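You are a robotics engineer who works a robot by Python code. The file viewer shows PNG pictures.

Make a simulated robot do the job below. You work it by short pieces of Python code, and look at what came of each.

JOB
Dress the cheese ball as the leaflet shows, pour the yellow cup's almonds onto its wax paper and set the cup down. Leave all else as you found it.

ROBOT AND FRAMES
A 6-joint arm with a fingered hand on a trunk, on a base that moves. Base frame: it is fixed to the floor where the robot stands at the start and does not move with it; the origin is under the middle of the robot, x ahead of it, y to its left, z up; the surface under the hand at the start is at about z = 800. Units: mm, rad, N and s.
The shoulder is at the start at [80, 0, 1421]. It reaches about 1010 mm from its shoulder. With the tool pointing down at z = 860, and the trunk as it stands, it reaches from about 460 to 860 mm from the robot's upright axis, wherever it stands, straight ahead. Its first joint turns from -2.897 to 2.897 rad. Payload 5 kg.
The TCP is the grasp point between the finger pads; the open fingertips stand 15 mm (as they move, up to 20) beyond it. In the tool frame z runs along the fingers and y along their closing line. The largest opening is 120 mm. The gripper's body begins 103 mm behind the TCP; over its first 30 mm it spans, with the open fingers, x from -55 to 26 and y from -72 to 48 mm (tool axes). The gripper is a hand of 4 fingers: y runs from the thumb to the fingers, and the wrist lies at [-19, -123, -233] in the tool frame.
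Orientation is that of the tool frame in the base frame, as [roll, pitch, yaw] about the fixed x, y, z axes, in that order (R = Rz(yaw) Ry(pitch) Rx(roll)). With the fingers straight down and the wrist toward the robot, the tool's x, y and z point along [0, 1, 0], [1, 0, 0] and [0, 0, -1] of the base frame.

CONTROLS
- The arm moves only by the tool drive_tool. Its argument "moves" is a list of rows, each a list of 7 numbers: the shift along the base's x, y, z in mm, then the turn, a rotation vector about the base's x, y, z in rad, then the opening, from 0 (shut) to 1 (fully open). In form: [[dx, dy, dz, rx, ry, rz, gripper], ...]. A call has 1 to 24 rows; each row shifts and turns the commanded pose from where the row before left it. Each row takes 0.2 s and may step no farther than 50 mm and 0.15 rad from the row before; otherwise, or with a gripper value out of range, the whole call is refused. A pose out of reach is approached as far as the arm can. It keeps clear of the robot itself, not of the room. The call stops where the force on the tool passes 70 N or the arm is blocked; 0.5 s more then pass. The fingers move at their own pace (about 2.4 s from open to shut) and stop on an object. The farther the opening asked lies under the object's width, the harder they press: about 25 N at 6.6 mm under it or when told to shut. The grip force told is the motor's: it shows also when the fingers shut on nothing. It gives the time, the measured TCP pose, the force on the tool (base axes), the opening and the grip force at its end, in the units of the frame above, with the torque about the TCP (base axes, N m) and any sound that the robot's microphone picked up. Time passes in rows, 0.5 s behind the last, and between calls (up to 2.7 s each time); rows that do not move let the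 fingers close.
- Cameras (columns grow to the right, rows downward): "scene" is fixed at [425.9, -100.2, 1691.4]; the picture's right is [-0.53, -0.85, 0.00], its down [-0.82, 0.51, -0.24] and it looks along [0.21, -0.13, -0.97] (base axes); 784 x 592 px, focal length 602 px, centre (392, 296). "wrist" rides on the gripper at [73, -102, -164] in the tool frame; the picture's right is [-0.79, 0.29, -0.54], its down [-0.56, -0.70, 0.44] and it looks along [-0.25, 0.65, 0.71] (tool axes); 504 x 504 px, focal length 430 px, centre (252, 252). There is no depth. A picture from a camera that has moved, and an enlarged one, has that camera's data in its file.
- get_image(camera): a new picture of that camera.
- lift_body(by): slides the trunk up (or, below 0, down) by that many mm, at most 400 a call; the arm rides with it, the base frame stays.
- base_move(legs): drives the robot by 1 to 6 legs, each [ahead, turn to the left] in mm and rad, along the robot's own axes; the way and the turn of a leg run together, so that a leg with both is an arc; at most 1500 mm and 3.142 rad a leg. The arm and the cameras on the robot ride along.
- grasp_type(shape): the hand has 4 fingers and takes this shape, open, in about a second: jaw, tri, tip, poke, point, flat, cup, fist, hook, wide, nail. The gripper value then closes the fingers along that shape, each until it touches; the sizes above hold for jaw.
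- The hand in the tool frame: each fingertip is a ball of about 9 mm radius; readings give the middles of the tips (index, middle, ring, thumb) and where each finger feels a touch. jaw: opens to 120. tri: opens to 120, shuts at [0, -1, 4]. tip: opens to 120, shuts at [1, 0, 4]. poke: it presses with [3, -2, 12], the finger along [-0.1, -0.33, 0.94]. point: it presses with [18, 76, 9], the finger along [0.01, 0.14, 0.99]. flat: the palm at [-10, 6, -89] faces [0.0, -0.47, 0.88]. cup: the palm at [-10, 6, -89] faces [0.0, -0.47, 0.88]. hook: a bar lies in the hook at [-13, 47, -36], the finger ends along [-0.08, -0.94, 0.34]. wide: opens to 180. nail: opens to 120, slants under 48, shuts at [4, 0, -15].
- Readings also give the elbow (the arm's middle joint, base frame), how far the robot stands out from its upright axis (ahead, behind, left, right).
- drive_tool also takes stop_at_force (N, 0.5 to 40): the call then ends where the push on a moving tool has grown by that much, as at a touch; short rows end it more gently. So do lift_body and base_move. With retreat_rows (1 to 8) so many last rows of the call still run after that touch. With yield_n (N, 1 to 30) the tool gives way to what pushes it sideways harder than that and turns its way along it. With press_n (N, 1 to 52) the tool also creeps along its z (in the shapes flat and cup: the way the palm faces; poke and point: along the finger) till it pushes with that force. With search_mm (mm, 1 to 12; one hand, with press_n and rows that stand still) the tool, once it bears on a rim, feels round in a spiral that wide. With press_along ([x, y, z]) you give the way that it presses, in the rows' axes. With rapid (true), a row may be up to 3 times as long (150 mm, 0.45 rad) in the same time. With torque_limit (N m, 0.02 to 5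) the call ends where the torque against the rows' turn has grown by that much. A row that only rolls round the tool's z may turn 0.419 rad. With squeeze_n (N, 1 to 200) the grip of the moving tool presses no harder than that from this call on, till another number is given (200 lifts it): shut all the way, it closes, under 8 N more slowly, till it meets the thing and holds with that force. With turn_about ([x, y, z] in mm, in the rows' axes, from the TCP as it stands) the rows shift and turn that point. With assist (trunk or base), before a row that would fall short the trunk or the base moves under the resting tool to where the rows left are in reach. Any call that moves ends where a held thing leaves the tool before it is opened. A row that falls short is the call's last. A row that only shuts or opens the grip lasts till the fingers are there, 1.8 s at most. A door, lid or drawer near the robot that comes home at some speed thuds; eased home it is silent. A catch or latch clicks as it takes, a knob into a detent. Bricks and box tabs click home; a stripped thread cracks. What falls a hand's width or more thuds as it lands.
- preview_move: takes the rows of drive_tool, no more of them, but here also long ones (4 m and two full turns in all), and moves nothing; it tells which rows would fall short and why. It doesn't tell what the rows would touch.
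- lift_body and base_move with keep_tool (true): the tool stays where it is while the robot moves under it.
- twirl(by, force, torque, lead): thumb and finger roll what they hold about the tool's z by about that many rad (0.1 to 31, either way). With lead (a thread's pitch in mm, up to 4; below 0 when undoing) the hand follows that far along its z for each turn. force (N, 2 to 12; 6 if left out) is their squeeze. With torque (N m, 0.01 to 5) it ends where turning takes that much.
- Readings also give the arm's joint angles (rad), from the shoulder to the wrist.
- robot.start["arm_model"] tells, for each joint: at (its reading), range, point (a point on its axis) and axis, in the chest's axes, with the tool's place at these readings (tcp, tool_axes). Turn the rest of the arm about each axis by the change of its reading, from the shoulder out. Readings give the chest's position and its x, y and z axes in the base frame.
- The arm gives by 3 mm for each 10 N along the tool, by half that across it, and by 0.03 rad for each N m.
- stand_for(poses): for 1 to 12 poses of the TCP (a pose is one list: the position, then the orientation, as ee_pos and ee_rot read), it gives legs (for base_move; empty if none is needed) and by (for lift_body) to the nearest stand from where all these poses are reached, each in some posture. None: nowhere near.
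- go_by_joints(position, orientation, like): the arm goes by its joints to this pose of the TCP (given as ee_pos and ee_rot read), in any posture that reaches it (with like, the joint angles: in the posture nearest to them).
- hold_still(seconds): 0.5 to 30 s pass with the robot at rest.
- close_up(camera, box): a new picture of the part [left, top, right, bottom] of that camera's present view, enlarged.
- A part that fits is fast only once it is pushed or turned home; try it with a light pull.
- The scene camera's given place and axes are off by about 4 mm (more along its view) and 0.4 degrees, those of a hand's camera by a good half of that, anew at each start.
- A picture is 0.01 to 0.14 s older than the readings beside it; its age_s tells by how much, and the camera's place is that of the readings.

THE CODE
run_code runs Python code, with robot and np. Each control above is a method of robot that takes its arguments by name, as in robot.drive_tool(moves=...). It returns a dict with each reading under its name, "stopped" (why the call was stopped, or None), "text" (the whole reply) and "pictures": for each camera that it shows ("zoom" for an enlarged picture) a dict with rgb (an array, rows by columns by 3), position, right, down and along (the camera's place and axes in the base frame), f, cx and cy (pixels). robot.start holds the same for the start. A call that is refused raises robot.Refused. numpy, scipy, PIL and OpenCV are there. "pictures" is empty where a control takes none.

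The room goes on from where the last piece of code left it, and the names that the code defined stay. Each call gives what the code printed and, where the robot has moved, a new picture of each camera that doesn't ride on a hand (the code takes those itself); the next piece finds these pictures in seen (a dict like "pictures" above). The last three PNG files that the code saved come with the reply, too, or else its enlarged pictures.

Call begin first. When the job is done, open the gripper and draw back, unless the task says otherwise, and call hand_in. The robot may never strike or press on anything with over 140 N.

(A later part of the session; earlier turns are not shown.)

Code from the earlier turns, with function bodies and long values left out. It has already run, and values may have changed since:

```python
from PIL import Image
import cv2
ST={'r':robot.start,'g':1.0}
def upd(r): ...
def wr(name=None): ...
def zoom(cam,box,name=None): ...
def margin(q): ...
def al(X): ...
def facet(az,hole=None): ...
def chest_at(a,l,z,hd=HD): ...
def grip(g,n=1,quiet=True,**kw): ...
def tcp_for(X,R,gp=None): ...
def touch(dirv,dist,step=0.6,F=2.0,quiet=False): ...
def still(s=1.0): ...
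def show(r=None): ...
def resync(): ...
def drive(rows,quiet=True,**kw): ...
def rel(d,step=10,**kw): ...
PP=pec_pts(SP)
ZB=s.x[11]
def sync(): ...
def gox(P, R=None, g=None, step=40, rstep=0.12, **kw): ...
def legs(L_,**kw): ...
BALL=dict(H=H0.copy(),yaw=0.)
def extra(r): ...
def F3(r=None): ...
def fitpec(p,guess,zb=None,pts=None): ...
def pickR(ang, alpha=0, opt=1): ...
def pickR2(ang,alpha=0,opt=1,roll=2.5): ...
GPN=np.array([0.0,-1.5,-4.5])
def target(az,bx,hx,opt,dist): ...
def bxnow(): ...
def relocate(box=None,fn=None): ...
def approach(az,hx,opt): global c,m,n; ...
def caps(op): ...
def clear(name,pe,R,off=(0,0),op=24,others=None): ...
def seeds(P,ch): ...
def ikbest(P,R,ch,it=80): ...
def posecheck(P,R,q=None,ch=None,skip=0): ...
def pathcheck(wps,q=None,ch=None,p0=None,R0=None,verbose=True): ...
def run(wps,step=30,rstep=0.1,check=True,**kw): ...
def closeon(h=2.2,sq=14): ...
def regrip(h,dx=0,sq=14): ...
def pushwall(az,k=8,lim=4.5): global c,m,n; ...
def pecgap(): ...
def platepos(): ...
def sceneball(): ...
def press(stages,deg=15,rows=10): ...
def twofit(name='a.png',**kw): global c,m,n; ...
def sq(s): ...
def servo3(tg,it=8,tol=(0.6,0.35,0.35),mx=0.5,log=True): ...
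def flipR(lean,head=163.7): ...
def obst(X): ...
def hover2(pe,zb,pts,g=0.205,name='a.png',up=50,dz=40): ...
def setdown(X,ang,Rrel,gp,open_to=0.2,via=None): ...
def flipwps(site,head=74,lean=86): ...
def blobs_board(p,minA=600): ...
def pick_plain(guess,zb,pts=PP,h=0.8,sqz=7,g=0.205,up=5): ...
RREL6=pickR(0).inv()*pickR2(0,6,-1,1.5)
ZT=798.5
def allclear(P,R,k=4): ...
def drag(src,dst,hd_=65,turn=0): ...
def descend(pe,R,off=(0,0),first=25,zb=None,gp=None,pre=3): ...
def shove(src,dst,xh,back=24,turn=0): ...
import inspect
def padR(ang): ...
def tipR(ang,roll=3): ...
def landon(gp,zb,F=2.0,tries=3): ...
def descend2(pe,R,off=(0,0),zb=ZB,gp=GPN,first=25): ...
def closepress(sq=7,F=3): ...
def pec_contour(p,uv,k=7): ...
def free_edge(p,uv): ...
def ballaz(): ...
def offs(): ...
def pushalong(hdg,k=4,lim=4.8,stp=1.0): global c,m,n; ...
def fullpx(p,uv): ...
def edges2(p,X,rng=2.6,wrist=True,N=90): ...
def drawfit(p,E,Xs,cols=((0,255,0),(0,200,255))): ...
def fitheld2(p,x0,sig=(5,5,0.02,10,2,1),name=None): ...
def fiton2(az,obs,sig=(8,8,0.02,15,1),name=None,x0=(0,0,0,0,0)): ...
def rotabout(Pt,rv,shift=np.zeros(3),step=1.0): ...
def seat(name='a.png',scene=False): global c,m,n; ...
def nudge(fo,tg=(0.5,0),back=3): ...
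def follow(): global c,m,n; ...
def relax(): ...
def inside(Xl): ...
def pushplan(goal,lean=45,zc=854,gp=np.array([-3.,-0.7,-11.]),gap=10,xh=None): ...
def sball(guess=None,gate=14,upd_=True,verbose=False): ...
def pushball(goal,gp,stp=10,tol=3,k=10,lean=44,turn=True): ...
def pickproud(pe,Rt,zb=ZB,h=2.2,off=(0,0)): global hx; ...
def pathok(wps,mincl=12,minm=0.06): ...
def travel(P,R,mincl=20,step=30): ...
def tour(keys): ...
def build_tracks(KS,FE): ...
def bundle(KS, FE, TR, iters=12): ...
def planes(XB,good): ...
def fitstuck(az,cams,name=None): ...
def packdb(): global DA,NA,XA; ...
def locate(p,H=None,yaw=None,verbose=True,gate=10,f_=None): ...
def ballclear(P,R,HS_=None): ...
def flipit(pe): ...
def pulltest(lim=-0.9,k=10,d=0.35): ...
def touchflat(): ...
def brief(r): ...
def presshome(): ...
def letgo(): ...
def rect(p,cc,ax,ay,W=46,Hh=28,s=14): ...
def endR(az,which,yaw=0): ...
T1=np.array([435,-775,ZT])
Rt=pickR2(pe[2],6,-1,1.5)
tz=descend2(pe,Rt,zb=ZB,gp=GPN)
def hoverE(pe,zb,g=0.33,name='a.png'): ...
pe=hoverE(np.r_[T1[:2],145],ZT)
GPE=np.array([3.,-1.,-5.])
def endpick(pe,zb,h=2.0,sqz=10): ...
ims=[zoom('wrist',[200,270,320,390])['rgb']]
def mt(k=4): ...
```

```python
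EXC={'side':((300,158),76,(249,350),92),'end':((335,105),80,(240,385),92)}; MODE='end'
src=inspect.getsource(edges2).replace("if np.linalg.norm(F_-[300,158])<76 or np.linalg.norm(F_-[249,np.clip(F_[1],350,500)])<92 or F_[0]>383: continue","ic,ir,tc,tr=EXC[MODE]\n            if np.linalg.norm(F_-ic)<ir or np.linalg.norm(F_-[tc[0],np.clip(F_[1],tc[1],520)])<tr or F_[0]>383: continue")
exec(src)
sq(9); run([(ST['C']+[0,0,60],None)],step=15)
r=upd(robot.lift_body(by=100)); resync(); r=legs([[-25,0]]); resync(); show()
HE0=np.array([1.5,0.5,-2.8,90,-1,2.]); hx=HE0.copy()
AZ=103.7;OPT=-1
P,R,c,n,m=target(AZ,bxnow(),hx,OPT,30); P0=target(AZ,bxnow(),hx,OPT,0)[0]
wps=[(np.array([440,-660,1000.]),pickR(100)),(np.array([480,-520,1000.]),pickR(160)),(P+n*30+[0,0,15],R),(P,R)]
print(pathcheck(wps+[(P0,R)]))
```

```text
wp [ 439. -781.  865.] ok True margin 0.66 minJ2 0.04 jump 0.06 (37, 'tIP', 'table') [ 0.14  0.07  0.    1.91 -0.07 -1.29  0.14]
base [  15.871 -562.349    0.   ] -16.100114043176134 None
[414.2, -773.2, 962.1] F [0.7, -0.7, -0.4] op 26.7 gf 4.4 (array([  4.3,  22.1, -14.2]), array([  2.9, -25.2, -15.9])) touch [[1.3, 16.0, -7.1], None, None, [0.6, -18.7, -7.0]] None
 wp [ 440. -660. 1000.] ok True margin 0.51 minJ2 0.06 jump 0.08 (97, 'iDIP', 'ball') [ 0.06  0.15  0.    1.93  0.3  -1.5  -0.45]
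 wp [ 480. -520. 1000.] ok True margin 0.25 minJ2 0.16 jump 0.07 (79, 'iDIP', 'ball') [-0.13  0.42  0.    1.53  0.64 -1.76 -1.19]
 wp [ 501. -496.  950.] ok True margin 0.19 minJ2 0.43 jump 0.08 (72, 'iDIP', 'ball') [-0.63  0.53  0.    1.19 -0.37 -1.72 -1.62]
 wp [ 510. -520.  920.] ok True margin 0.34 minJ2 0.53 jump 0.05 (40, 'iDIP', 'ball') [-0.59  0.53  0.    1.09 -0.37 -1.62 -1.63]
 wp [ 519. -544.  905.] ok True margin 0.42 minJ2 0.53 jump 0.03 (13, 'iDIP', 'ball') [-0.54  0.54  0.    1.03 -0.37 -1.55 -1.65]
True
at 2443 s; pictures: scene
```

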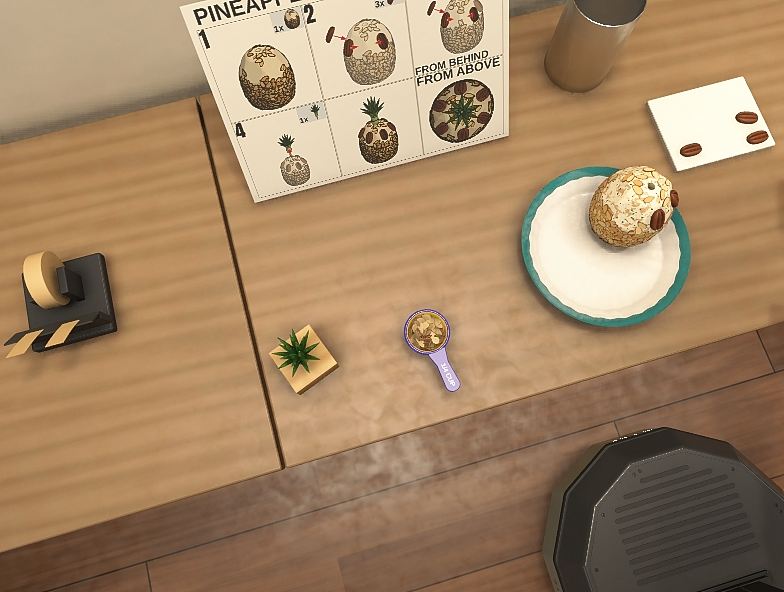

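```python
run(wps,step=20,rstep=0.08,check=False); r=still(0.5); show()
hx=fitheld2(zoom('wrist',[170,250,330,410]),HE0,name='b.png'); w=wr('a.png'); z,x=relocate()
```

```text
[510.1, -520.7, 920.0] F [-0.18, -0.12, -0.37] op 27.4 gf 4.2 (array([  3.8,  22.1, -15.3]), array([  1. , -26.4, -15.8])) touch [[2.0, 15.5, -8.0], None, None, [1.3, -18.4, -6.0]] None
held [ 2.44  2.45 -2.8  89.86 -1.77  2.01  0.28] 56 0.1
locate [ 528.9 -579.1  931.4    6.5] inliers 1939 of 2203 med 0.24
at 2453 s; pictures: scene, b.png, a.png
```

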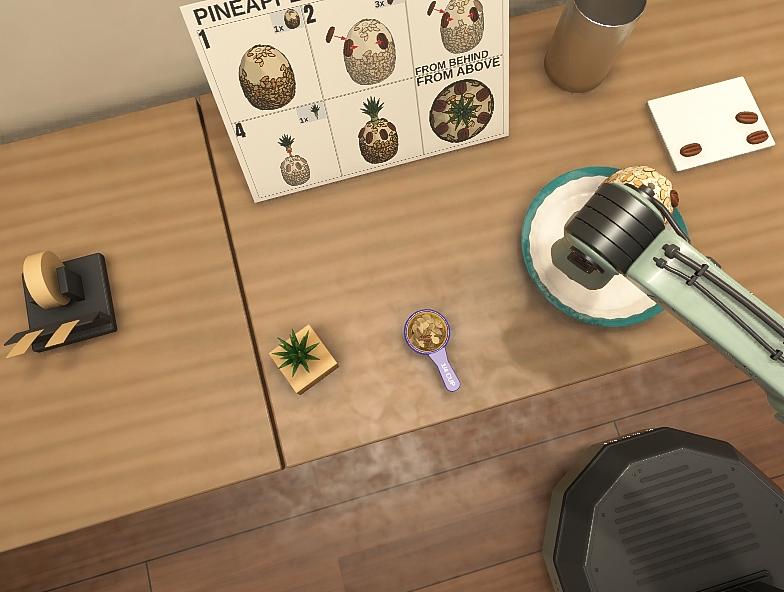

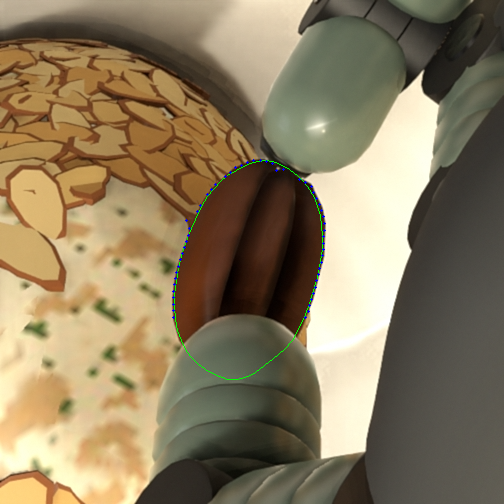

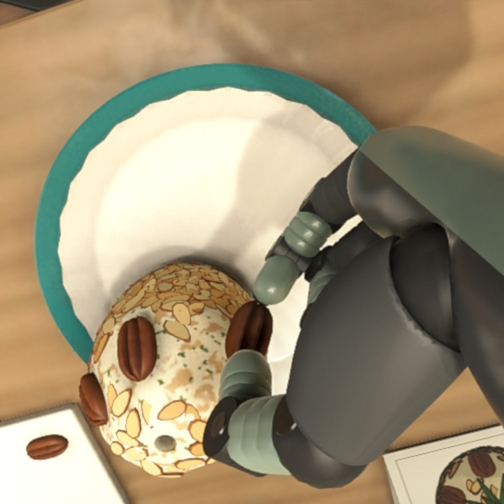

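```python
z,x=approach(AZ,hx,OPT); touchflat(); f3=servo3((2.5,0,0),it=5,log=False,tol=(0.8,0.6,0.6)); print(f3); fo=seat(); print(offs()); show()
```

```text
locate [ 528.9 -579.1  931.4    6.5] inliers 1916 of 2215 med 0.24
locate [ 528.7 -579.7  933.3    6.4] inliers 1732 of 2125 med 0.24
[ 0.07  0.26 -0.01]
locate [ 530.2 -578.9  931.1    6.4] inliers 1559 of 1938 med 0.23
off n,m,t -0.4957417619965133 0.29432959471494285 -2.684697964791321
[ 3.78   0.381 -0.395]
locate [ 529.9 -579.2  931.2    6.8] inliers 1660 of 2084 med 0.24
on flat m,t,n,spin,pitch [ 1.6 -0.9  0.  -0.9  0.1 -0. ] [53] 0.04
[-2.1  0.3 -2. ]
[518.4, -547.3, 903.0] F [-1.43, 2.76, 2.22] op 27.1 gf 9.4 (array([  3.6,  22.2, -14.9]), array([  3. , -25.2, -16.2])) touch [[2.6, 16.8, -7.4], None, None, [2.6, -17.9, -5.6]] None
at 2476 s; pictures: scene, a.png
```

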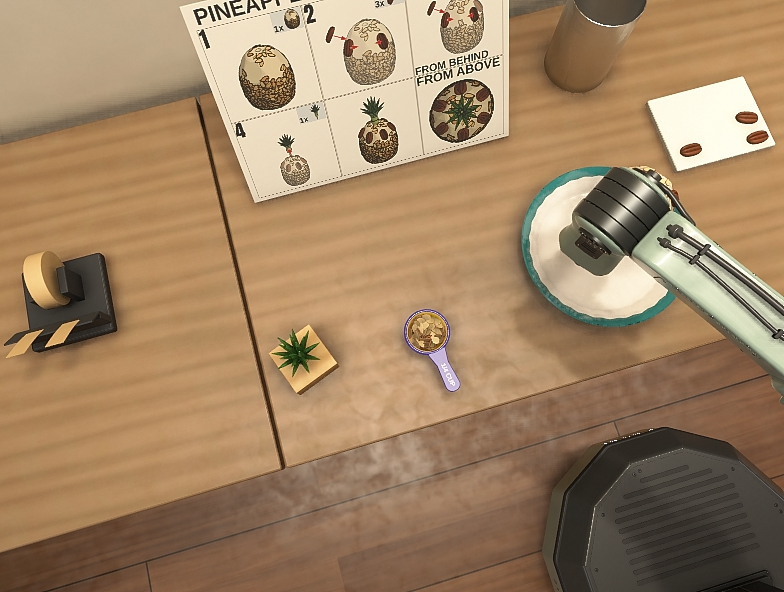

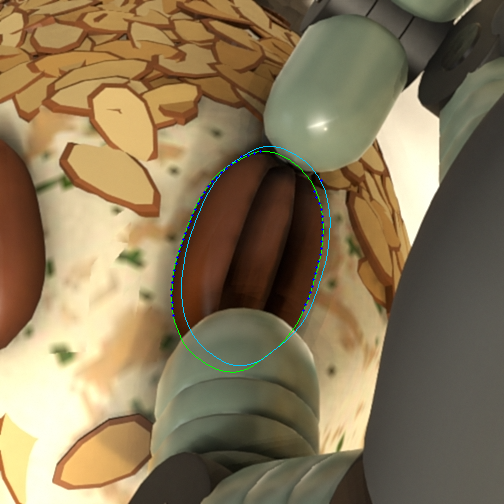

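```python
r=rel(n*1.5,step=0.75); nudge(fo,tg=(1.0,0.3),back=1.5); f3=servo3((3,0,0),it=5,log=False,tol=(0.8,0.6,0.6)); fo=seat(name=None); sq(12)
for tg in ((5.5,0.3,0),(7.8,0.8,0)):
    f3=servo3(tg,it=9,tol=(0.5,0.6,0.5),mx=0.6,log=tg[0]>7); print('->',f3.round(2))
r=still(4); print(F3()); fo=seat(); show()
```

```text
[0.69 0.12 0.16]
locate [ 529.1 -580.7  931.     6.6] inliers 1763 of 2146 med 0.24
on flat m,t,n,spin,pitch [ 0.6  0.2  0.  -0.5  0.1  0. ] [53] 0.04
-> [ 5.43 -0.19  0.11]
    [ 0.6   0.2  -0.09] [ 4.9  -0.28  0.66] 26.0
    [ 0.6   0.18 -0.11] [ 7.09  0.71 -0.17] 26.2
    [0.18 0.   0.  ] [ 6.87  1.01 -0.17] 26.2
    [ 0.23 -0.    0.  ] [ 6.83  0.87 -0.21] 26.2
    [ 0.24 -0.    0.  ] [ 9.12  2.62 -0.98] 26.4
    [-0.33 -0.3   0.16] [ 7.07  0.84 -0.18] 26.4
    [ 0.18 -0.    0.  ] [ 6.96  0.95 -0.47] 26.4
    [ 0.21 -0.    0.08] [ 6.94  1.09 -0.12] 26.4
    [ 0.22 -0.    0.  ] [ 7.87  2.63 -0.57] 26.4
-> [ 7.87  2.63 -0.57]
[ 8.04  2.94 -0.44]
locate [ 530.2 -580.6  932.9    6.2] inliers 1782 of 2126 med 0.24
on flat m,t,n,spin,pitch [ 0.6  0.3  0.  -0.   0.1  0. ] [54] 0.04
[522.7, -547.0, 903.1] F [-2.32, 5.0, 6.57] op 26.4 gf 11.6 (array([  3.7,  22.1, -15.1]), array([  3. , -25.2, -16.2])) touch [[3.4, 15.9, -6.9], None, None, [2.0, -17.9, -7.6]] None
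at 2524 s; pictures: scene, a.png
```

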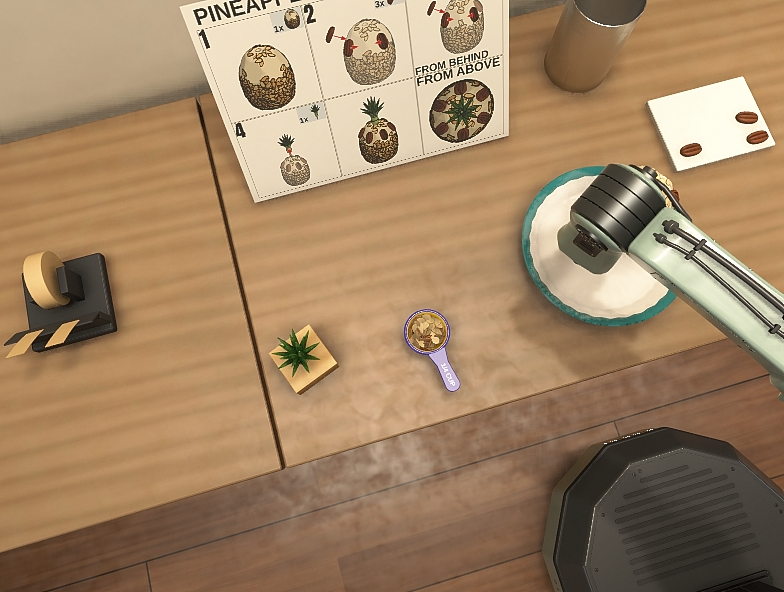

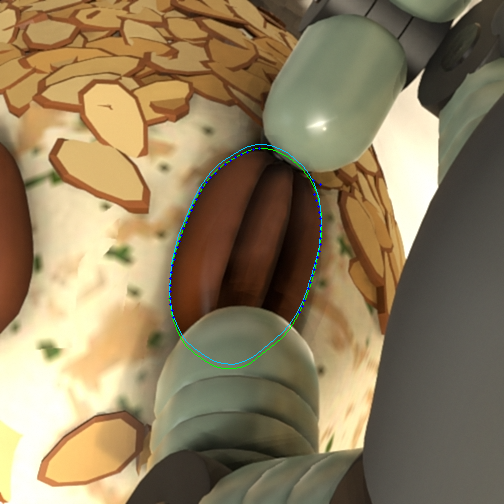

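```python
f3=servo3((7.2,0.3,0),it=7,tol=(0.7,0.5,0.5),mx=0.4); r=still(2); print(F3())
f3=servo3((4.5,0,0),it=6,tol=(0.9,0.5,0.5),mx=0.4,log=False); print(f3.round(2))
relax()
f3=servo3((1.8,0,0),it=5,tol=(0.8,0.4,0.4),mx=0.3); print(f3.round(2)); show()
def peek(g=0.27):
    r=drive([[0,0,0,0,0,0,g]]*4); r=still(1.5); show(); return seat()
fo=peek()
```

```text
[-0.16 -0.4   0.1 ] [ 7.03  1.01 -0.37] 26.9
    [ 0.   -0.12  0.06] [ 7.07  1.2  -0.51] 26.9
    [ 0.   -0.15  0.08] [7.57 0.64 0.12] 26.9
[ 7.39  0.75 -0.09]
[ 3.83  0.17 -0.31]
6 [ 4.2   0.31 -0.51] 26.7 5.7
3 [ 3.42 -0.53 -0.18] 27.9 3.3
1.5 [ 3.18 -1.11  0.1 ] 27.9 1.7
    [-0.3   0.22 -0.  ] [ 2.69 -1.3   0.36] 27.8
    [-0.22  0.22 -0.06] [ 2.77 -1.31  0.06] 27.8
    [-0.24  0.22 -0.  ] [ 2.48 -1.51 -0.35] 27.8
    [-0.17  0.25  0.06] [ 2.78 -1.26  0.21] 27.8
    [-0.25  0.21 -0.  ] [2.22 1.29 0.11] 27.5
[2.22 1.29 0.11]
[521.6, -546.4, 902.1] F [-0.33, 1.24, 2.23] op 27.5 gf 1.2 (array([  3.5,  21.6, -14.2]), array([  3.4, -26.2, -16.5])) touch [[3.9, 16.8, -7.9], None, None, [1.8, -20.5, -6.9]] None
[521.8, -547.9, 901.4] F [-0.08, 0.12, -0.03] op 31.6 gf 0.0 (array([  3.9,  25.2, -14.1]), array([  3.4, -26.2, -16.5])) touch None None
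locate [ 530.6 -581.3  931.7    7.3] inliers 1773 of 2118 med 0.24
on flat m,t,n,spin,pitch [-1.9  0.3  0.  -0.2  0.2  0.1] [49] 0.05
at 2554 s; pictures: scene, a.png
```

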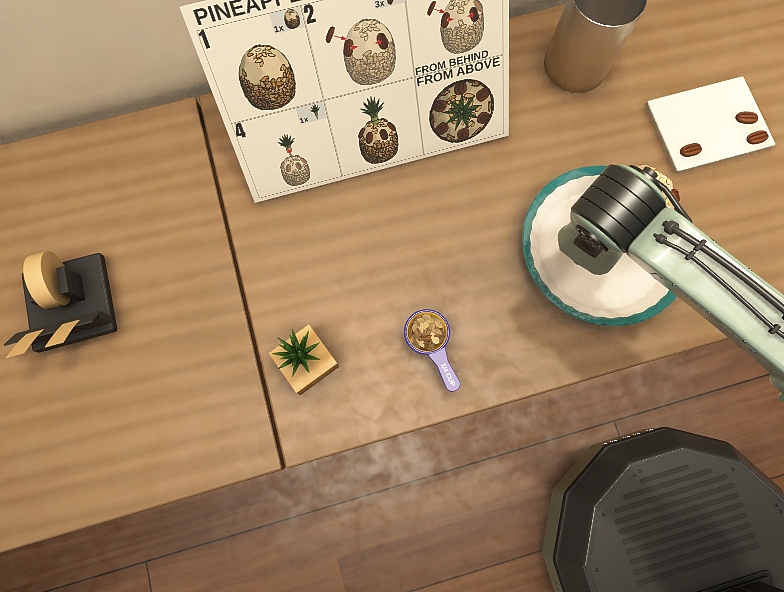

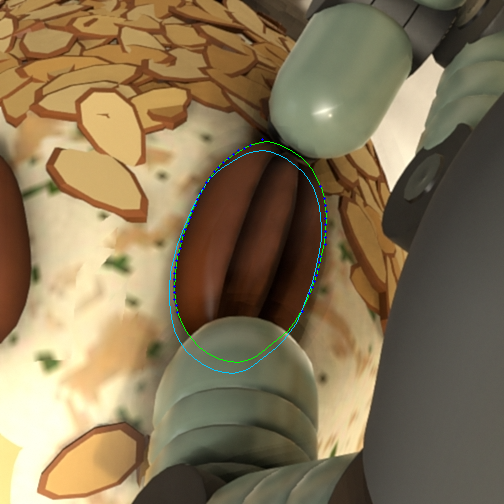

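```python
def regripE():
    r=drive([[0,0,0,0,0,0,0]]*6,squeeze_n=4); r=drive([[0,0,0,0,0,0,0]]*3,squeeze_n=8); r=still(0.5); assert 24<r['opening']<30,r['opening']
def reseat(tg=(1.0,0.3),back=14,spin=0.5):
    global hx,c,n,m
    r=rel(n*back,step=2); r=still(0.5); hx=fitheld2(zoom('wrist',[170,250,330,410]),np.r_[hx[:2],HE0[2],hx[3],HE0[4:]])
    t=np.cross(n,m)
    for dist in (5,2.5):
        z,x=relocate(); P,R,c,n,m=target(AZ,x,hx,OPT,dist); r=gox(P+(tg[0]+CORR[0])*m+(tg[1]+CORR[1])*t,R,step=2); r=still(0.5)
    for i in range(4):
        r=touch(-n,7,step=0.35,F=1.5,quiet=True); r=still(0.8)
        if F3()[0]>0.5: break
    print('touch',F3()); return seat()
CORR=np.array([-0.8,1.2])
regripE(); show(); fo=reseat()
```

```text
[520.8, -547.0, 901.6] F [0.12, 2.25, 0.52] op 27.0 gf 8.6 (array([  4.1,  23.1, -13.9]), array([  3. , -25.1, -16.3])) touch [[2.4, 16.8, -7.1], None, None, [2.5, -17.4, -7.3]] None
held [ 5.55  2.83 -2.8  91.88 -1.14  1.96  0.22] 52 0.06
locate [ 529.1 -580.6  931.9    7.4] inliers 1830 of 2176 med 0.24
locate [ 529.2 -581.4  931.5    7.2] inliers 1818 of 2124 med 0.23
touch [ 0.65 -0.45 -0.44]
locate [ 530.6 -582.2  932.5    7.5] inliers 1805 of 2116 med 0.23
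on flat m,t,n,spin,pitch [1.  3.1 0.  1.6 0.1 0.1] [53] 0.05
at 2568 s; pictures: scene, a.png
```

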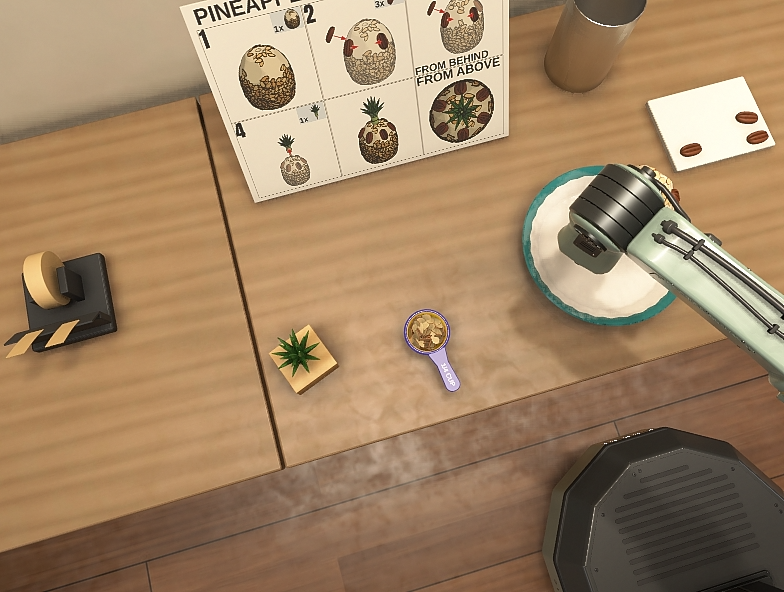

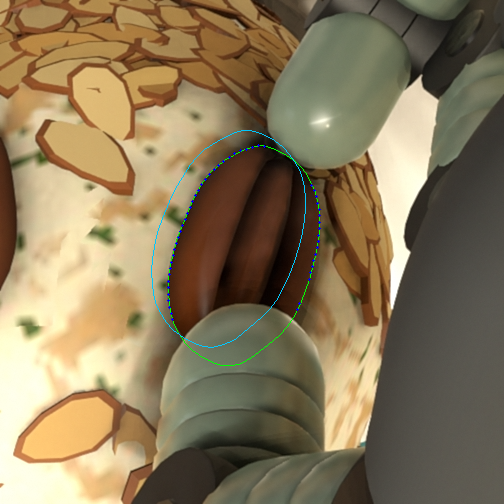

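```python
def centre(fo,tg=(1.0,0.3),tol=0.9,k=3):
    for i in range(k):
        if abs(fo[0]-tg[0])<tol and abs(fo[1]-tg[1])<tol and abs(fo[3]-0.5)<3: break
        t=np.cross(n,m); r=rel(n*2.5,step=1); Pt=ST['C']+ST['CR'].apply(hx[:3]); rotabout(Pt,-n*np.radians(fo[3]-0.5)*0.6,(tg[0]-fo[0])*m+(tg[1]-fo[1])*t); r=still(0.5)
        for j in range(4):
            r=touch(-n,7,step=0.35,F=1.5,quiet=True); r=still(0.8)
            if F3()[0]>0.5: break
        print('touch',F3()); fo=seat()
    return fo
fo=centre(fo)
f3=servo3((3.5,0,0),it=7,tol=(0.5,0.5,0.5),mx=0.35); r=still(3); print(F3()); fo=seat(name=None)
r=drive([[0,0,0,0,0,0,0]]*4,squeeze_n=3); print(F3())
fo2=peek(0.265)
```

```text
touch [ 0.56  0.28 -0.14]
locate [ 528.6 -581.3  932.2    7.4] inliers 1762 of 2121 med 0.25
on flat m,t,n,spin,pitch [0.4 0.5 0.  0.8 0.1 0.1] [51] 0.05
    [ 0.35 -0.    0.  ] [0.   0.26 0.34] 27.4
    [ 0.35 -0.   -0.06] [ 0.04  0.54 -0.12] 27.4
    [ 0.35 -0.09  0.  ] [0.3  0.59 0.33] 27.3
    [ 0.35 -0.1  -0.06] [ 2.13 -1.19  0.15] 26.8
    [ 0.34  0.2  -0.  ] [ 2.3  -1.59  0.39] 26.7
    [ 0.3   0.27 -0.06] [ 3.02 -1.33  0.18] 26.7
    [ 0.12  0.22 -0.  ] [ 4.26 -0.37  0.13] 26.5
[ 3.64 -0.24  0.14]
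locate [ 528.8 -581.5  932.1    7.9] inliers 1743 of 2107 med 0.23
on flat m,t,n,spin,pitch [0.4 0.5 0.  0.7 0.1 0.1] [49] 0.03
[ 2.93 -0.11  0.16]
[522.0, -549.1, 902.7] F [-0.11, 0.03, -0.16] op 32.2 gf 0.1 (array([  4.1,  24.5, -14.6]), array([  3. , -25.8, -16. ])) touch None None
locate [ 529.5 -581.2  933.     8. ] inliers 1756 of 2132 med 0.24
on flat m,t,n,spin,pitch [-0.3  0.4  0.   0.5  0.2  0.1] [46] 0.05
at 2592 s; pictures: scene, a.png
```

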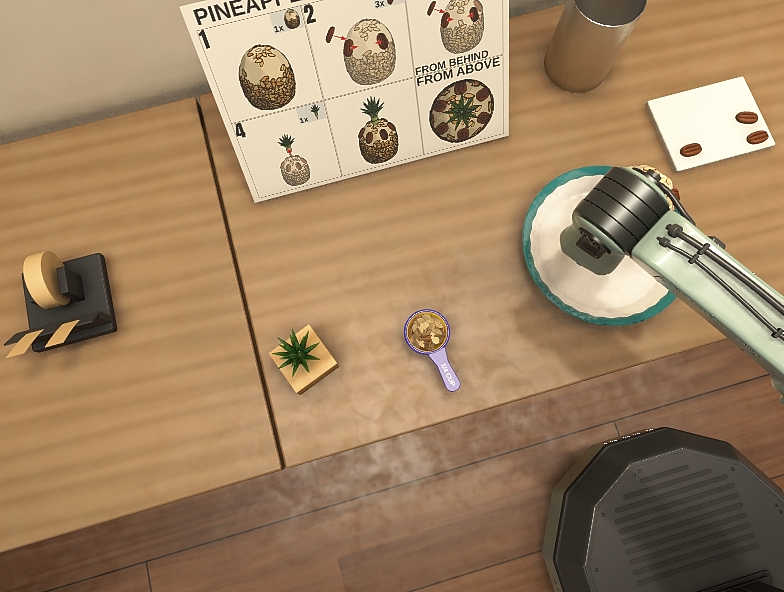

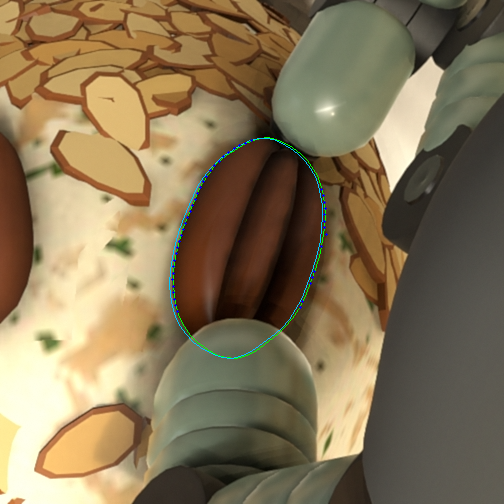

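```python
fo2=peek(0.305)
```

```text
[522.0, -549.1, 902.7] F [-0.09, 0.04, -0.12] op 36.2 gf 0.1 (array([  3.1,  26.9, -15.7]), array([  2.9, -27.6, -16.5])) touch None None
locate [ 529.5 -581.2  933.     7.9] inliers 1817 of 2106 med 0.23
on flat m,t,n,spin,pitch [-2.2  0.3  0.   0.1  0.1  0.1] [47] 0.05
at 2594 s; pictures: scene, a.png
```

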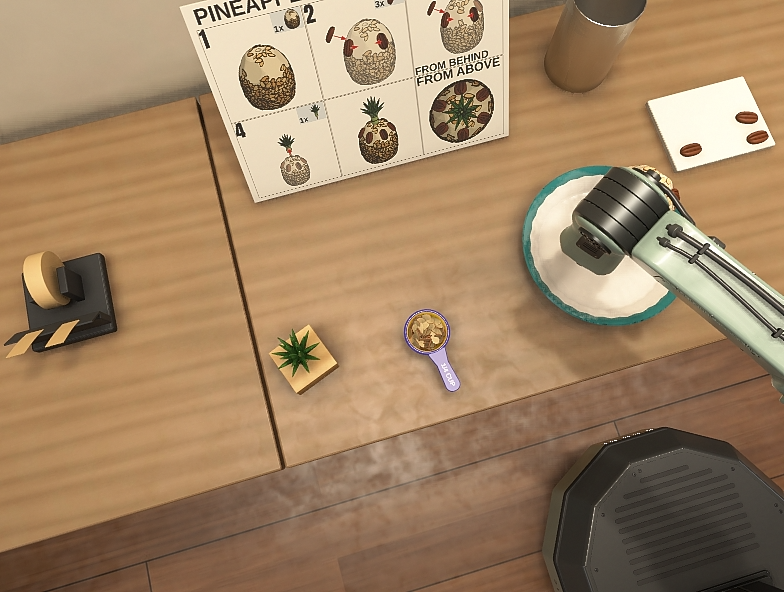

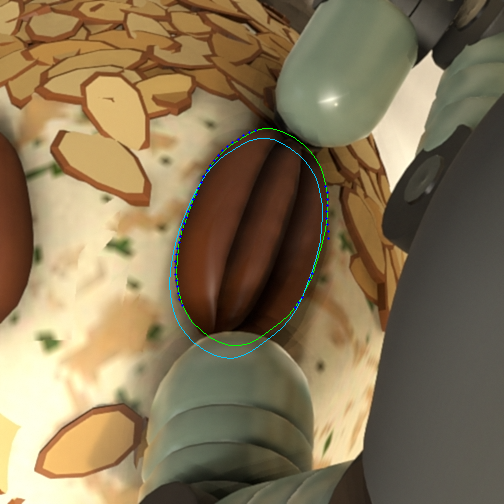

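```python
import inspect
r=robot.get_image(camera='wrist'); Image.fromarray(r['pictures']['wrist']['rgb']).resize((1008,1008)).save('a.png')
r=robot.get_image(camera='scene'); Image.fromarray(r['pictures']['scene']['rgb']).resize((1176,888)).save('b.png')
print(r['text'])
print(robot.start.keys())
import os; print(sorted(os.listdir('.'))[:100])
```

```text
taken
dict_keys(['stopped', 'text', 'clock', 'ee_pos', 'ee_rot', 'ft_force', 'moment', 'opening', 'grip_force', 'shape', 'fingertips', 'joint angles', 'elbow', 'trunk travel left (down, up)', 'robot x, y, heading', 'stands out', 'chest position', 'chest axes', 'pictures', 'arm_model'])
['.link', '.mark', '.new', '.shown', 'a.png', 'b.png', 'c.png', 'nail.png', 'now.json', 'p1.png', 'p2.png', 'p3.png', 'pics', 'printed.txt', 'q1.png', 'q2.png', 'q3.png', 's1.png', 's2.png', 't.png', 'tip.png', 'top.png']
at 2594 s; pictures: a.png, b.png
```

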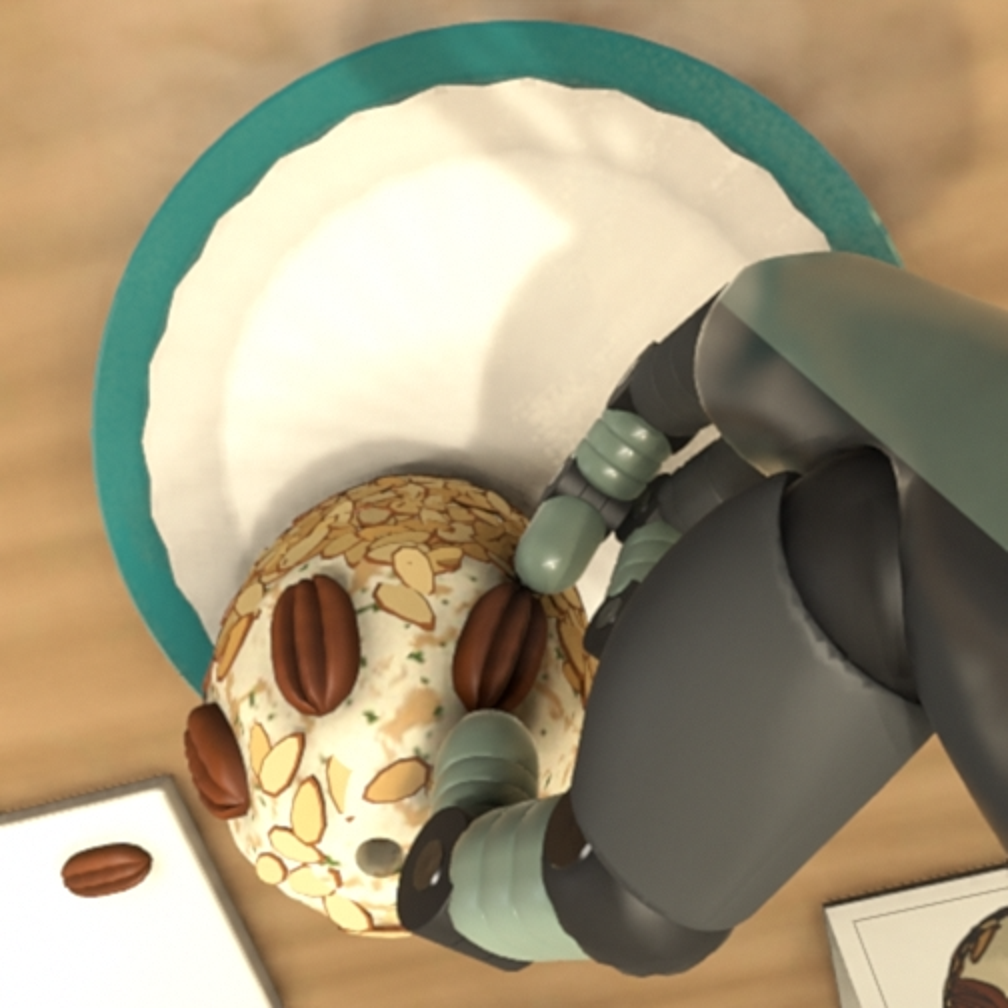

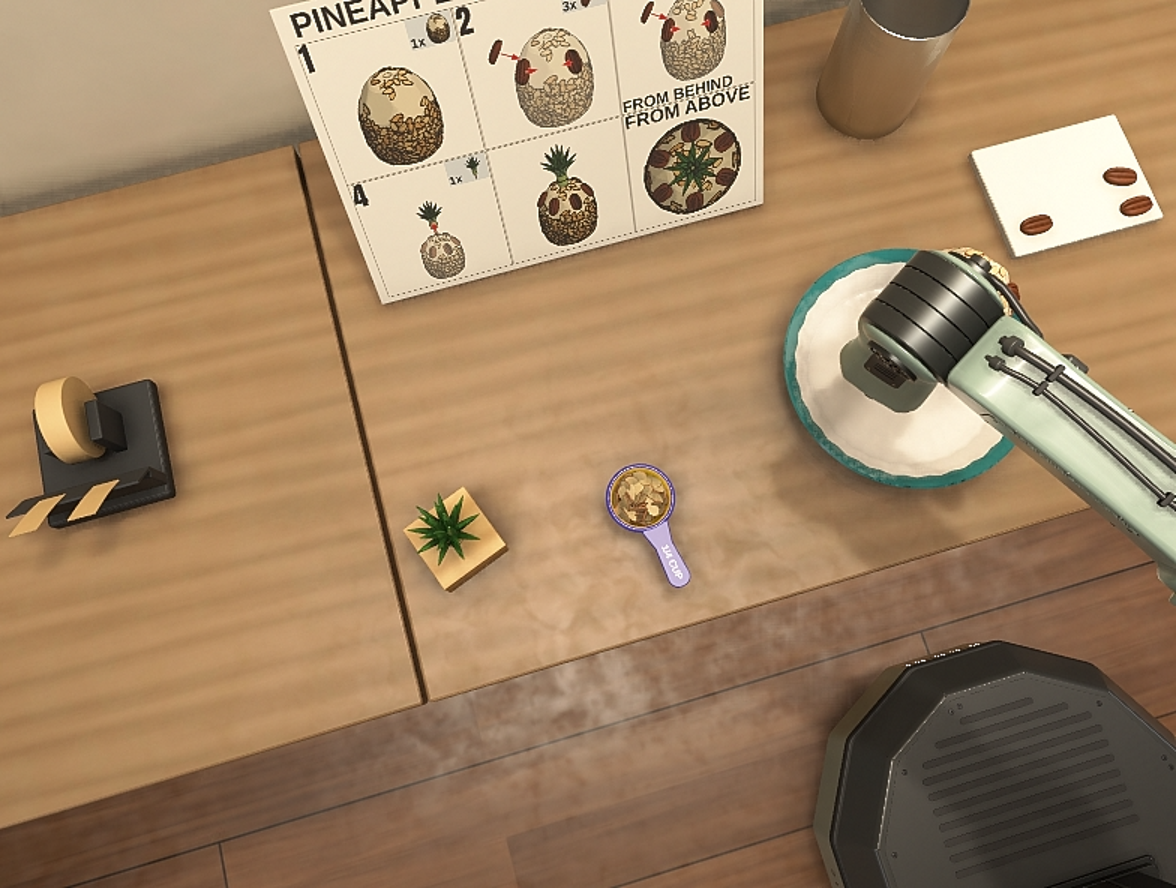

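```python
z=robot.close_up(camera='scene',box=[290,0,420,98]); Image.fromarray(z['pictures']['zoom']['rgb']).save('a.png')
z=robot.close_up(camera='scene',box=[395,0,525,98]); Image.fromarray(z['pictures']['zoom']['rgb']).save('b.png')
z=robot.close_up(camera='scene',box=[330,60,520,200]); Image.fromarray(z['pictures']['zoom']['rgb']).save('c.png')
```

```text
at 2594 s; pictures: a.png, b.png, c.png
```

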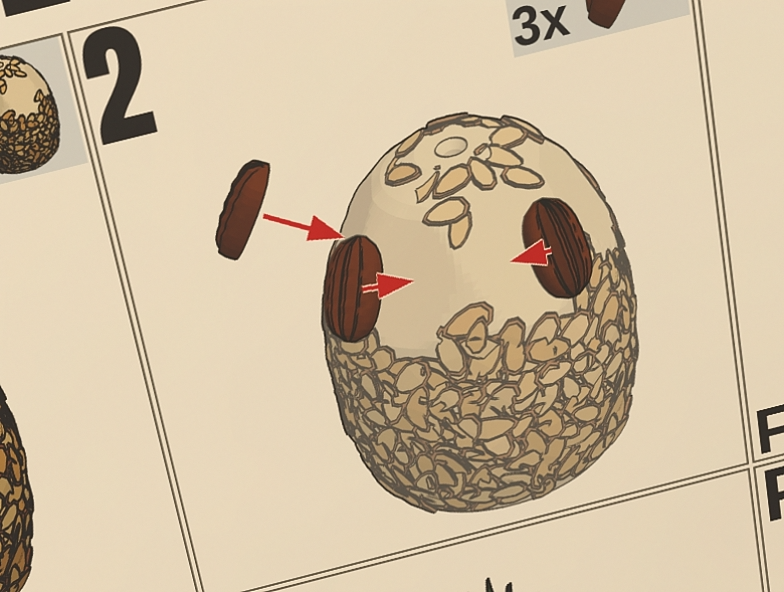

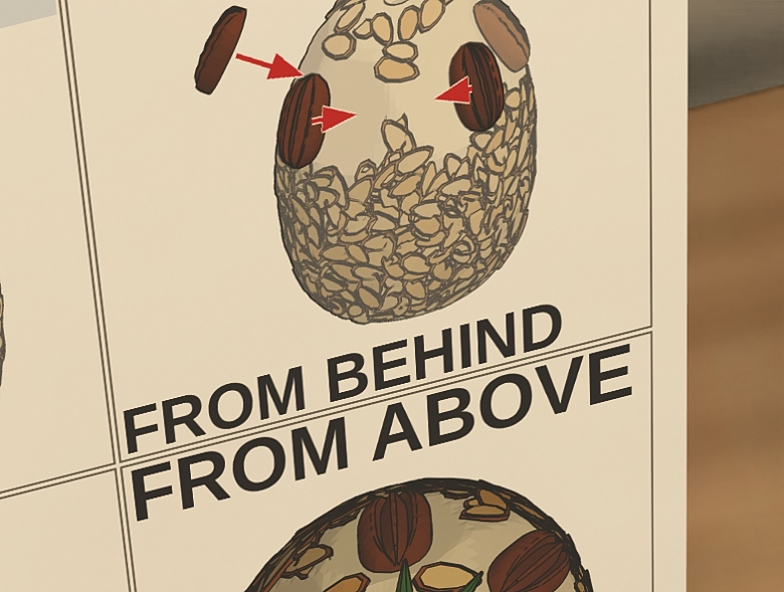

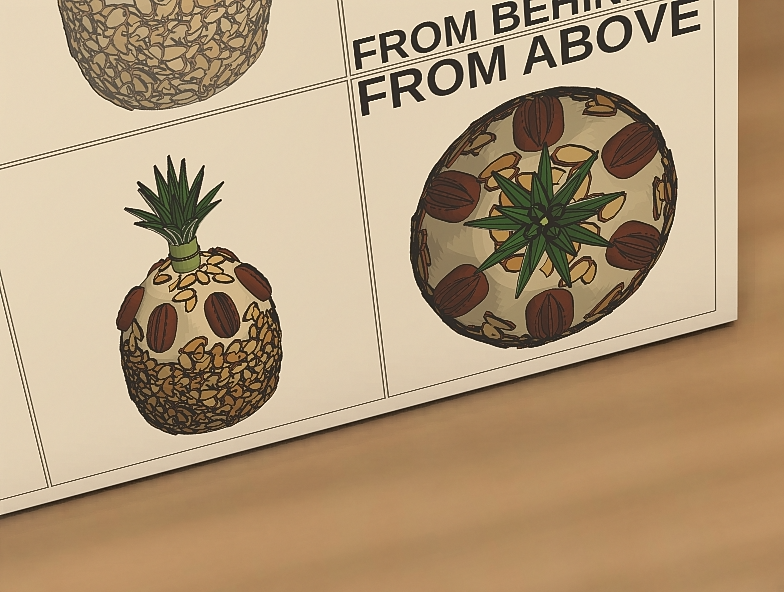

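```python
pl0=platepos(); print(pl0)
regripE(); show(); fo=seat(); print(offs(),F3())
sq(12)
f3=servo3((3,0.3,0),it=8,tol=(0.7,0.6,0.6),mx=0.6); 
f3=servo3((6,0.8,0),it=6,tol=(0.8,0.7,0.6),mx=0.6); show(); print(offs())
f3=servo3((9.5,3,0),it=8,tol=(0.7,0.8,0.6),mx=0.7); show(); print(offs())
fo=seat(); print(platepos(),ballaz(),BALL)
```

```text
[ 508.4 -531.5]
[521.8, -547.6, 903.0] F [-0.89, 2.35, 0.38] op 26.9 gf 7.7 (array([  3.8,  22.6, -13.6]), array([  2.5, -24.4, -16. ])) touch [[2.6, 16.9, -7.7], None, None, [4.2, -18.3, -7.2]] None
locate [ 529.5 -581.2  931.2    8.2] inliers 1779 of 2107 med 0.23
on flat m,t,n,spin,pitch [ 0.4 -0.   0.  -1.3  0.1  0. ] [47] 0.04
[-1.9  0.  -0.1] [ 2.37 -0.93  0.05]
    [ 0.15  0.21 -0.06] [ 2.33 -1.33  0.59] 26.4
    [ 0.17  0.27 -0.1 ] [ 2.57 -1.    0.27] 26.4
    [ 0.11  0.22 -0.  ] [ 3.99 -0.17  0.2 ] 26.4
    [-0.25  0.08 -0.  ] [ 3.74 -0.21  0.34] 26.4
    [-0.19  0.08 -0.  ] [3.28 0.79 0.29] 26.2
    [ 0.58  0.   -0.  ] [3.58 0.49 0.21] 26.2
    [ 0.6  0.  -0. ] [5.45 0.19 0.25] 26.3
[522.3, -547.3, 901.1] F [-1.49, 4.38, 2.89] op 26.3 gf 11.9 (array([  3.5,  22.4, -15.5]), array([  3. , -24.5, -15.5])) touch [[3.2, 16.2, -7.3], None, None, [5.3, -18.3, -7.1]] None
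[-2.8 -1.7  0.5]
    [ 0.7   0.52 -0.  ] [6.72 1.2  0.37] 26.6
    [ 0.7   0.3  -0.06] [6.87 1.13 0.41] 26.6
    [ 0.66  0.31 -0.07] [ 8.73  2.67 -0.73] 26.8
    [0.19 0.   0.12] [ 9.    2.57 -0.6 ] 26.8
[522.2, -545.7, 902.0] F [-2.98, 5.82, 6.73] op 26.8 gf 11.8 (array([  3.5,  22.4, -15.5]), array([  4.5, -24.6, -15.2])) touch [[3.9, 15.9, -6.7], None, None, [5.5, -18.1, -6.4]] None
[-1.  -1.7  1. ]
locate [ 530.3 -582.1  932.     8.6] inliers 1750 of 2084 med 0.24
on flat m,t,n,spin,pitch [-0.3 -0.1  0.  -2.4  0.   0. ] [45] 0.05
[ 508.6 -532. ] (57.2, 293.0) {'H': array([ 530.251, -582.132,  931.969]), 'yaw': np.float64(8.611920496619746)}
at 2618 s; pictures: scene, a.png
```

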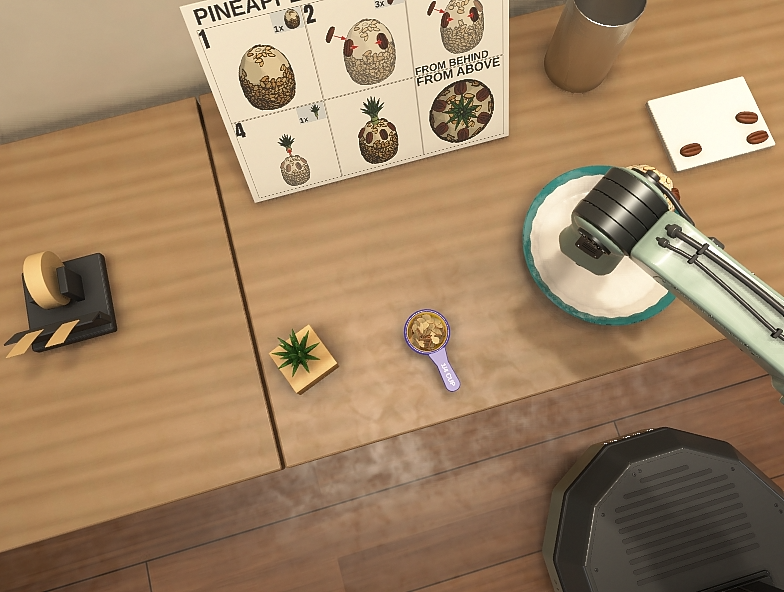

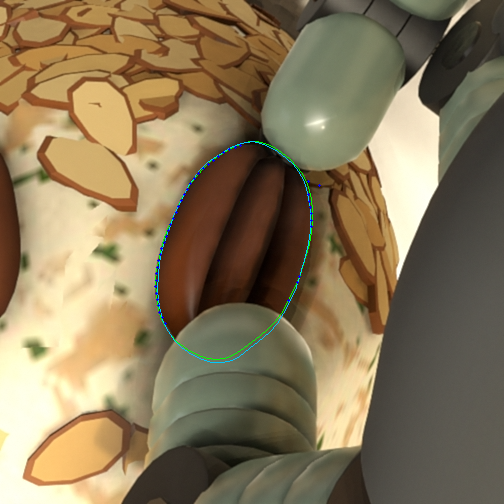

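```python
sq(16)
f3=servo3((11.5,4.6,-0.5),it=7,tol=(0.7,0.7,0.8),mx=0.6); show(); print(offs(),platepos())
fo=seat()
if abs(fo[0])<2.5:
    f3=servo3((14,6.3,-0.5),it=7,tol=(0.7,0.7,0.8),mx=0.6); show(); print(offs(),platepos(),extra(ST['r']))
    fo=seat(); print(ballaz(),BALL)
```

```text
[0.6  0.34 0.1 ] [ 8.95  2.82 -1.28] 26.8
    [0.6  0.3  0.13] [ 9.64  5.21 -1.01] 26.7
    [ 0.46 -0.1   0.09] [ 9.4   5.12 -1.04] 26.7
    [ 0.52 -0.09  0.09] [11.22  4.19 -1.03] 26.8
[522.0, -546.0, 901.9] F [-3.85, 6.66, 9.24] op 26.8 gf 16.2 (array([  3.5,  22.4, -15.5]), array([  3.6, -23.6, -15.7])) touch [[3.2, 15.4, -7.5], None, None, [5.5, -17.9, -6.9]] None
[-0.6 -3.   0.6] [ 508.7 -532. ]
locate [ 530.3 -582.2  932.     8.5] inliers 1798 of 2119 med 0.23
on flat m,t,n,spin,pitch [-0.1 -0.  -0.  -2.2 -0.1  0. ] [47] 0.04
    [0.6  0.37 0.  ] [11.07  4.21 -0.6 ] 26.8
    [0.6  0.35 0.  ] [13.49  5.41 -2.18] 26.9
    [0.13 0.15 0.28] [13.23  5.09 -0.08] 26.9
    [ 0.19  0.2  -0.  ] [13.12  5.25 -0.71] 26.9
    [0.22 0.17 0.  ] [13.5   5.37 -0.35] 26.9
    [ 0.12  0.16 -0.  ] [13.5   4.18 -0.21] 26.9
    [ 0.13  0.35 -0.  ] [14.63  4.28 -1.03] 27.0
[522.3, -547.1, 900.2] F [-4.93, 9.36, 11.02] op 27.0 gf 16.0 (array([  3.5,  22.4, -15.5]), array([  3.3, -23.9, -17.7])) touch [[2.7, 16.1, -8.4], None, None, [5.2, -17.9, -7.5]] None
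[-2.4 -3.9  0.3] [ 508.7 -532.2] []
locate [ 529.4 -582.5  931.3    8.5] inliers 1712 of 2052 med 0.23
on flat m,t,n,spin,pitch [-1.7 -0.3  0.  -3.3 -0.1  0. ] [48] 0.05
(57.2, 292.0) {'H': array([ 529.368, -582.54 ,  931.28 ]), 'yaw': np.float64(8.518826911099532)}
at 2635 s; pictures: scene, a.png
```

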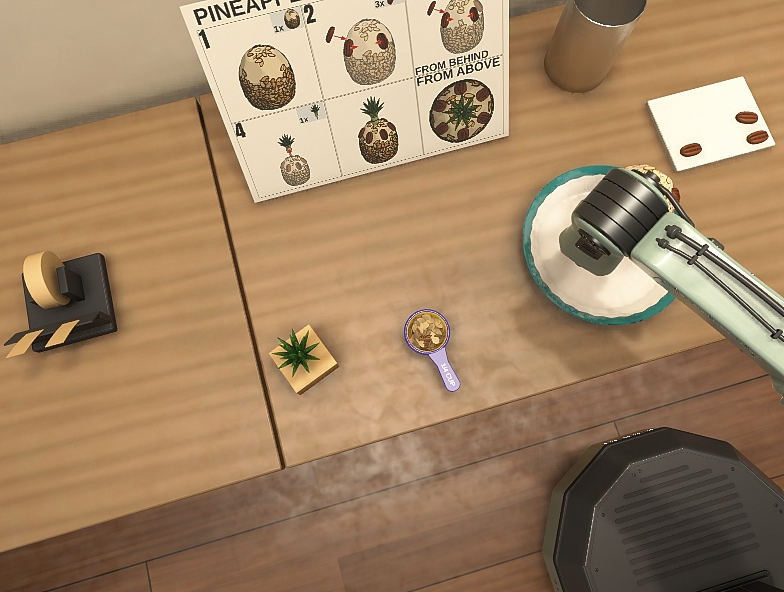

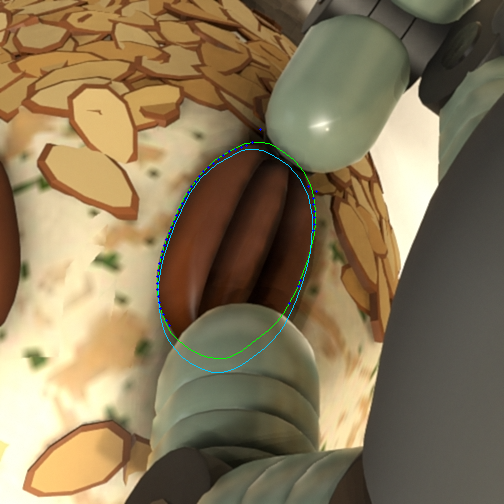

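```python
r=still(5); show()
f3=servo3((13,1.5,0),it=8,tol=(0.9,0.8,0.8),mx=0.5); print(offs(),platepos()); fo=seat()
f3=servo3((8,0.5,0),it=8,tol=(0.9,0.8,0.8),mx=0.6); sq(8)
f3=servo3((4,0,0),it=8,tol=(0.9,0.6,0.6),mx=0.6); fo=seat()
relax()
f1=peek(0.27); f2=peek(0.305)
```

```text
[522.2, -547.2, 900.3] F [-4.74, 9.22, 11.26] op 27.0 gf 15.9 (array([  3.5,  22.4, -15.5]), array([  3.3, -23.9, -17.7])) touch [[2.6, 15.7, -7.9], None, None, [4.9, -18.4, -7.3]] None
    [-0.35 -0.49  0.13] [14.73  4.6  -1.13] 27.0
    [-0.43 -0.5   0.19] [12.55  3.02  0.34] 27.0
    [ 0.   -0.25 -0.  ] [12.83  2.93 -0.25] 27.0
    [ 0.   -0.24  0.  ] [12.62  3.02 -0.53] 27.0
    [ 0.   -0.25  0.09] [11.    1.68  0.6 ] 26.9
    [ 0.5 -0.  -0.1] [13.36  2.81  0.1 ] 26.9
    [-0.   -0.22 -0.  ] [13.48  3.05  0.28] 26.9
    [-0.   -0.26 -0.  ] [13.28  2.66 -0.11] 26.9
[-3.5 -1.6 -0.4] [ 508.9 -533.1]
locate [ 529.3 -583.   932.     9.1] inliers 1765 of 2095 med 0.24
on flat m,t,n,spin,pitch [-1.6 -0.3 -0.  -2.8 -0.2  0. ] [49] 0.05
    [-0.6  -0.39  0.  ] [12.    2.08  0.74] 26.7
    [-0.6  -0.26 -0.12] [10.23  1.7   0.48] 26.7
    [-0.56 -0.2  -0.08] [10.44  1.6   0.17] 26.7
    [-0.6  -0.18 -0.  ] [8.29 0.99 1.27] 26.1
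    [-0.   -0.08 -0.21] [8.94 0.29 0.85] 26.1
    [-0.24  0.   -0.14] [ 8.39  0.44 -0.55] 26.1
    [-0.6  -0.12  0.  ] [ 6.28 -0.33 -0.01] 26.6
    [-0.57  0.    0.  ] [ 6.06 -0.02  0.47] 26.2
    [-0.52  0.   -0.08] [ 5.97 -0.19  0.21] 26.2
    [-0.49  0.   -0.  ] [ 5.35  0.27 -1.02] 26.2
    [-0.34 -0.    0.17] [ 3.57 -1.08  0.09] 26.0
    [ 0.    0.18 -0.  ] [ 3.56 -0.81  0.11] 26.0
    [ 0.    0.13 -0.  ] [ 3.14 -0.78 -0.07] 26.0
    [0.21 0.13 0.  ] [ 4.65 -0.31 -0.91] 26.6
locate [ 531.6 -583.5  931.1    9. ] inliers 1730 of 2086 med 0.23
on flat m,t,n,spin,pitch [-1.9 -1.   0.  -4.6 -0.1 -0. ] [48] 0.04
6 [ 4.39 -0.57 -0.5 ] 26.6 5.9
3 [ 3.76 -0.9   0.15] 27.2 3.2
1.5 [ 3.24 -0.97  0.15] 26.7 1.9
[522.6, -550.8, 900.5] F [-0.33, 1.06, 0.18] op 32.8 gf 0.1 (array([  3.2,  25.2, -15.5]), array([  2.2, -27.4, -15.8])) touch [None, None, None, [-2.4, -21.0, -6.6]] None
locate [ 530.2 -582.1  931.8    9. ] inliers 1740 of 2087 med 0.23
on flat m,t,n,spin,pitch [-1.5 -1.9  0.  -7.3  0.2  0.1] [52] 0.06
[521.7, -549.2, 899.6] F [-0.47, 1.03, 0.49] op 36.6 gf 0.0 (array([  4.2,  26.6, -15.1]), array([  2.5, -29.4, -16.7])) touch [None, None, None, [-3.4, -22.6, -7.4]] None
locate [ 530.1 -582.1  931.9    9. ] inliers 1637 of 1954 med 0.24
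on flat m,t,n,spin,pitch [ -3.4  -3.4   0.  -11.2   0.2   0.1] [60] 0.08
at 2683 s; pictures: scene, a.png
```

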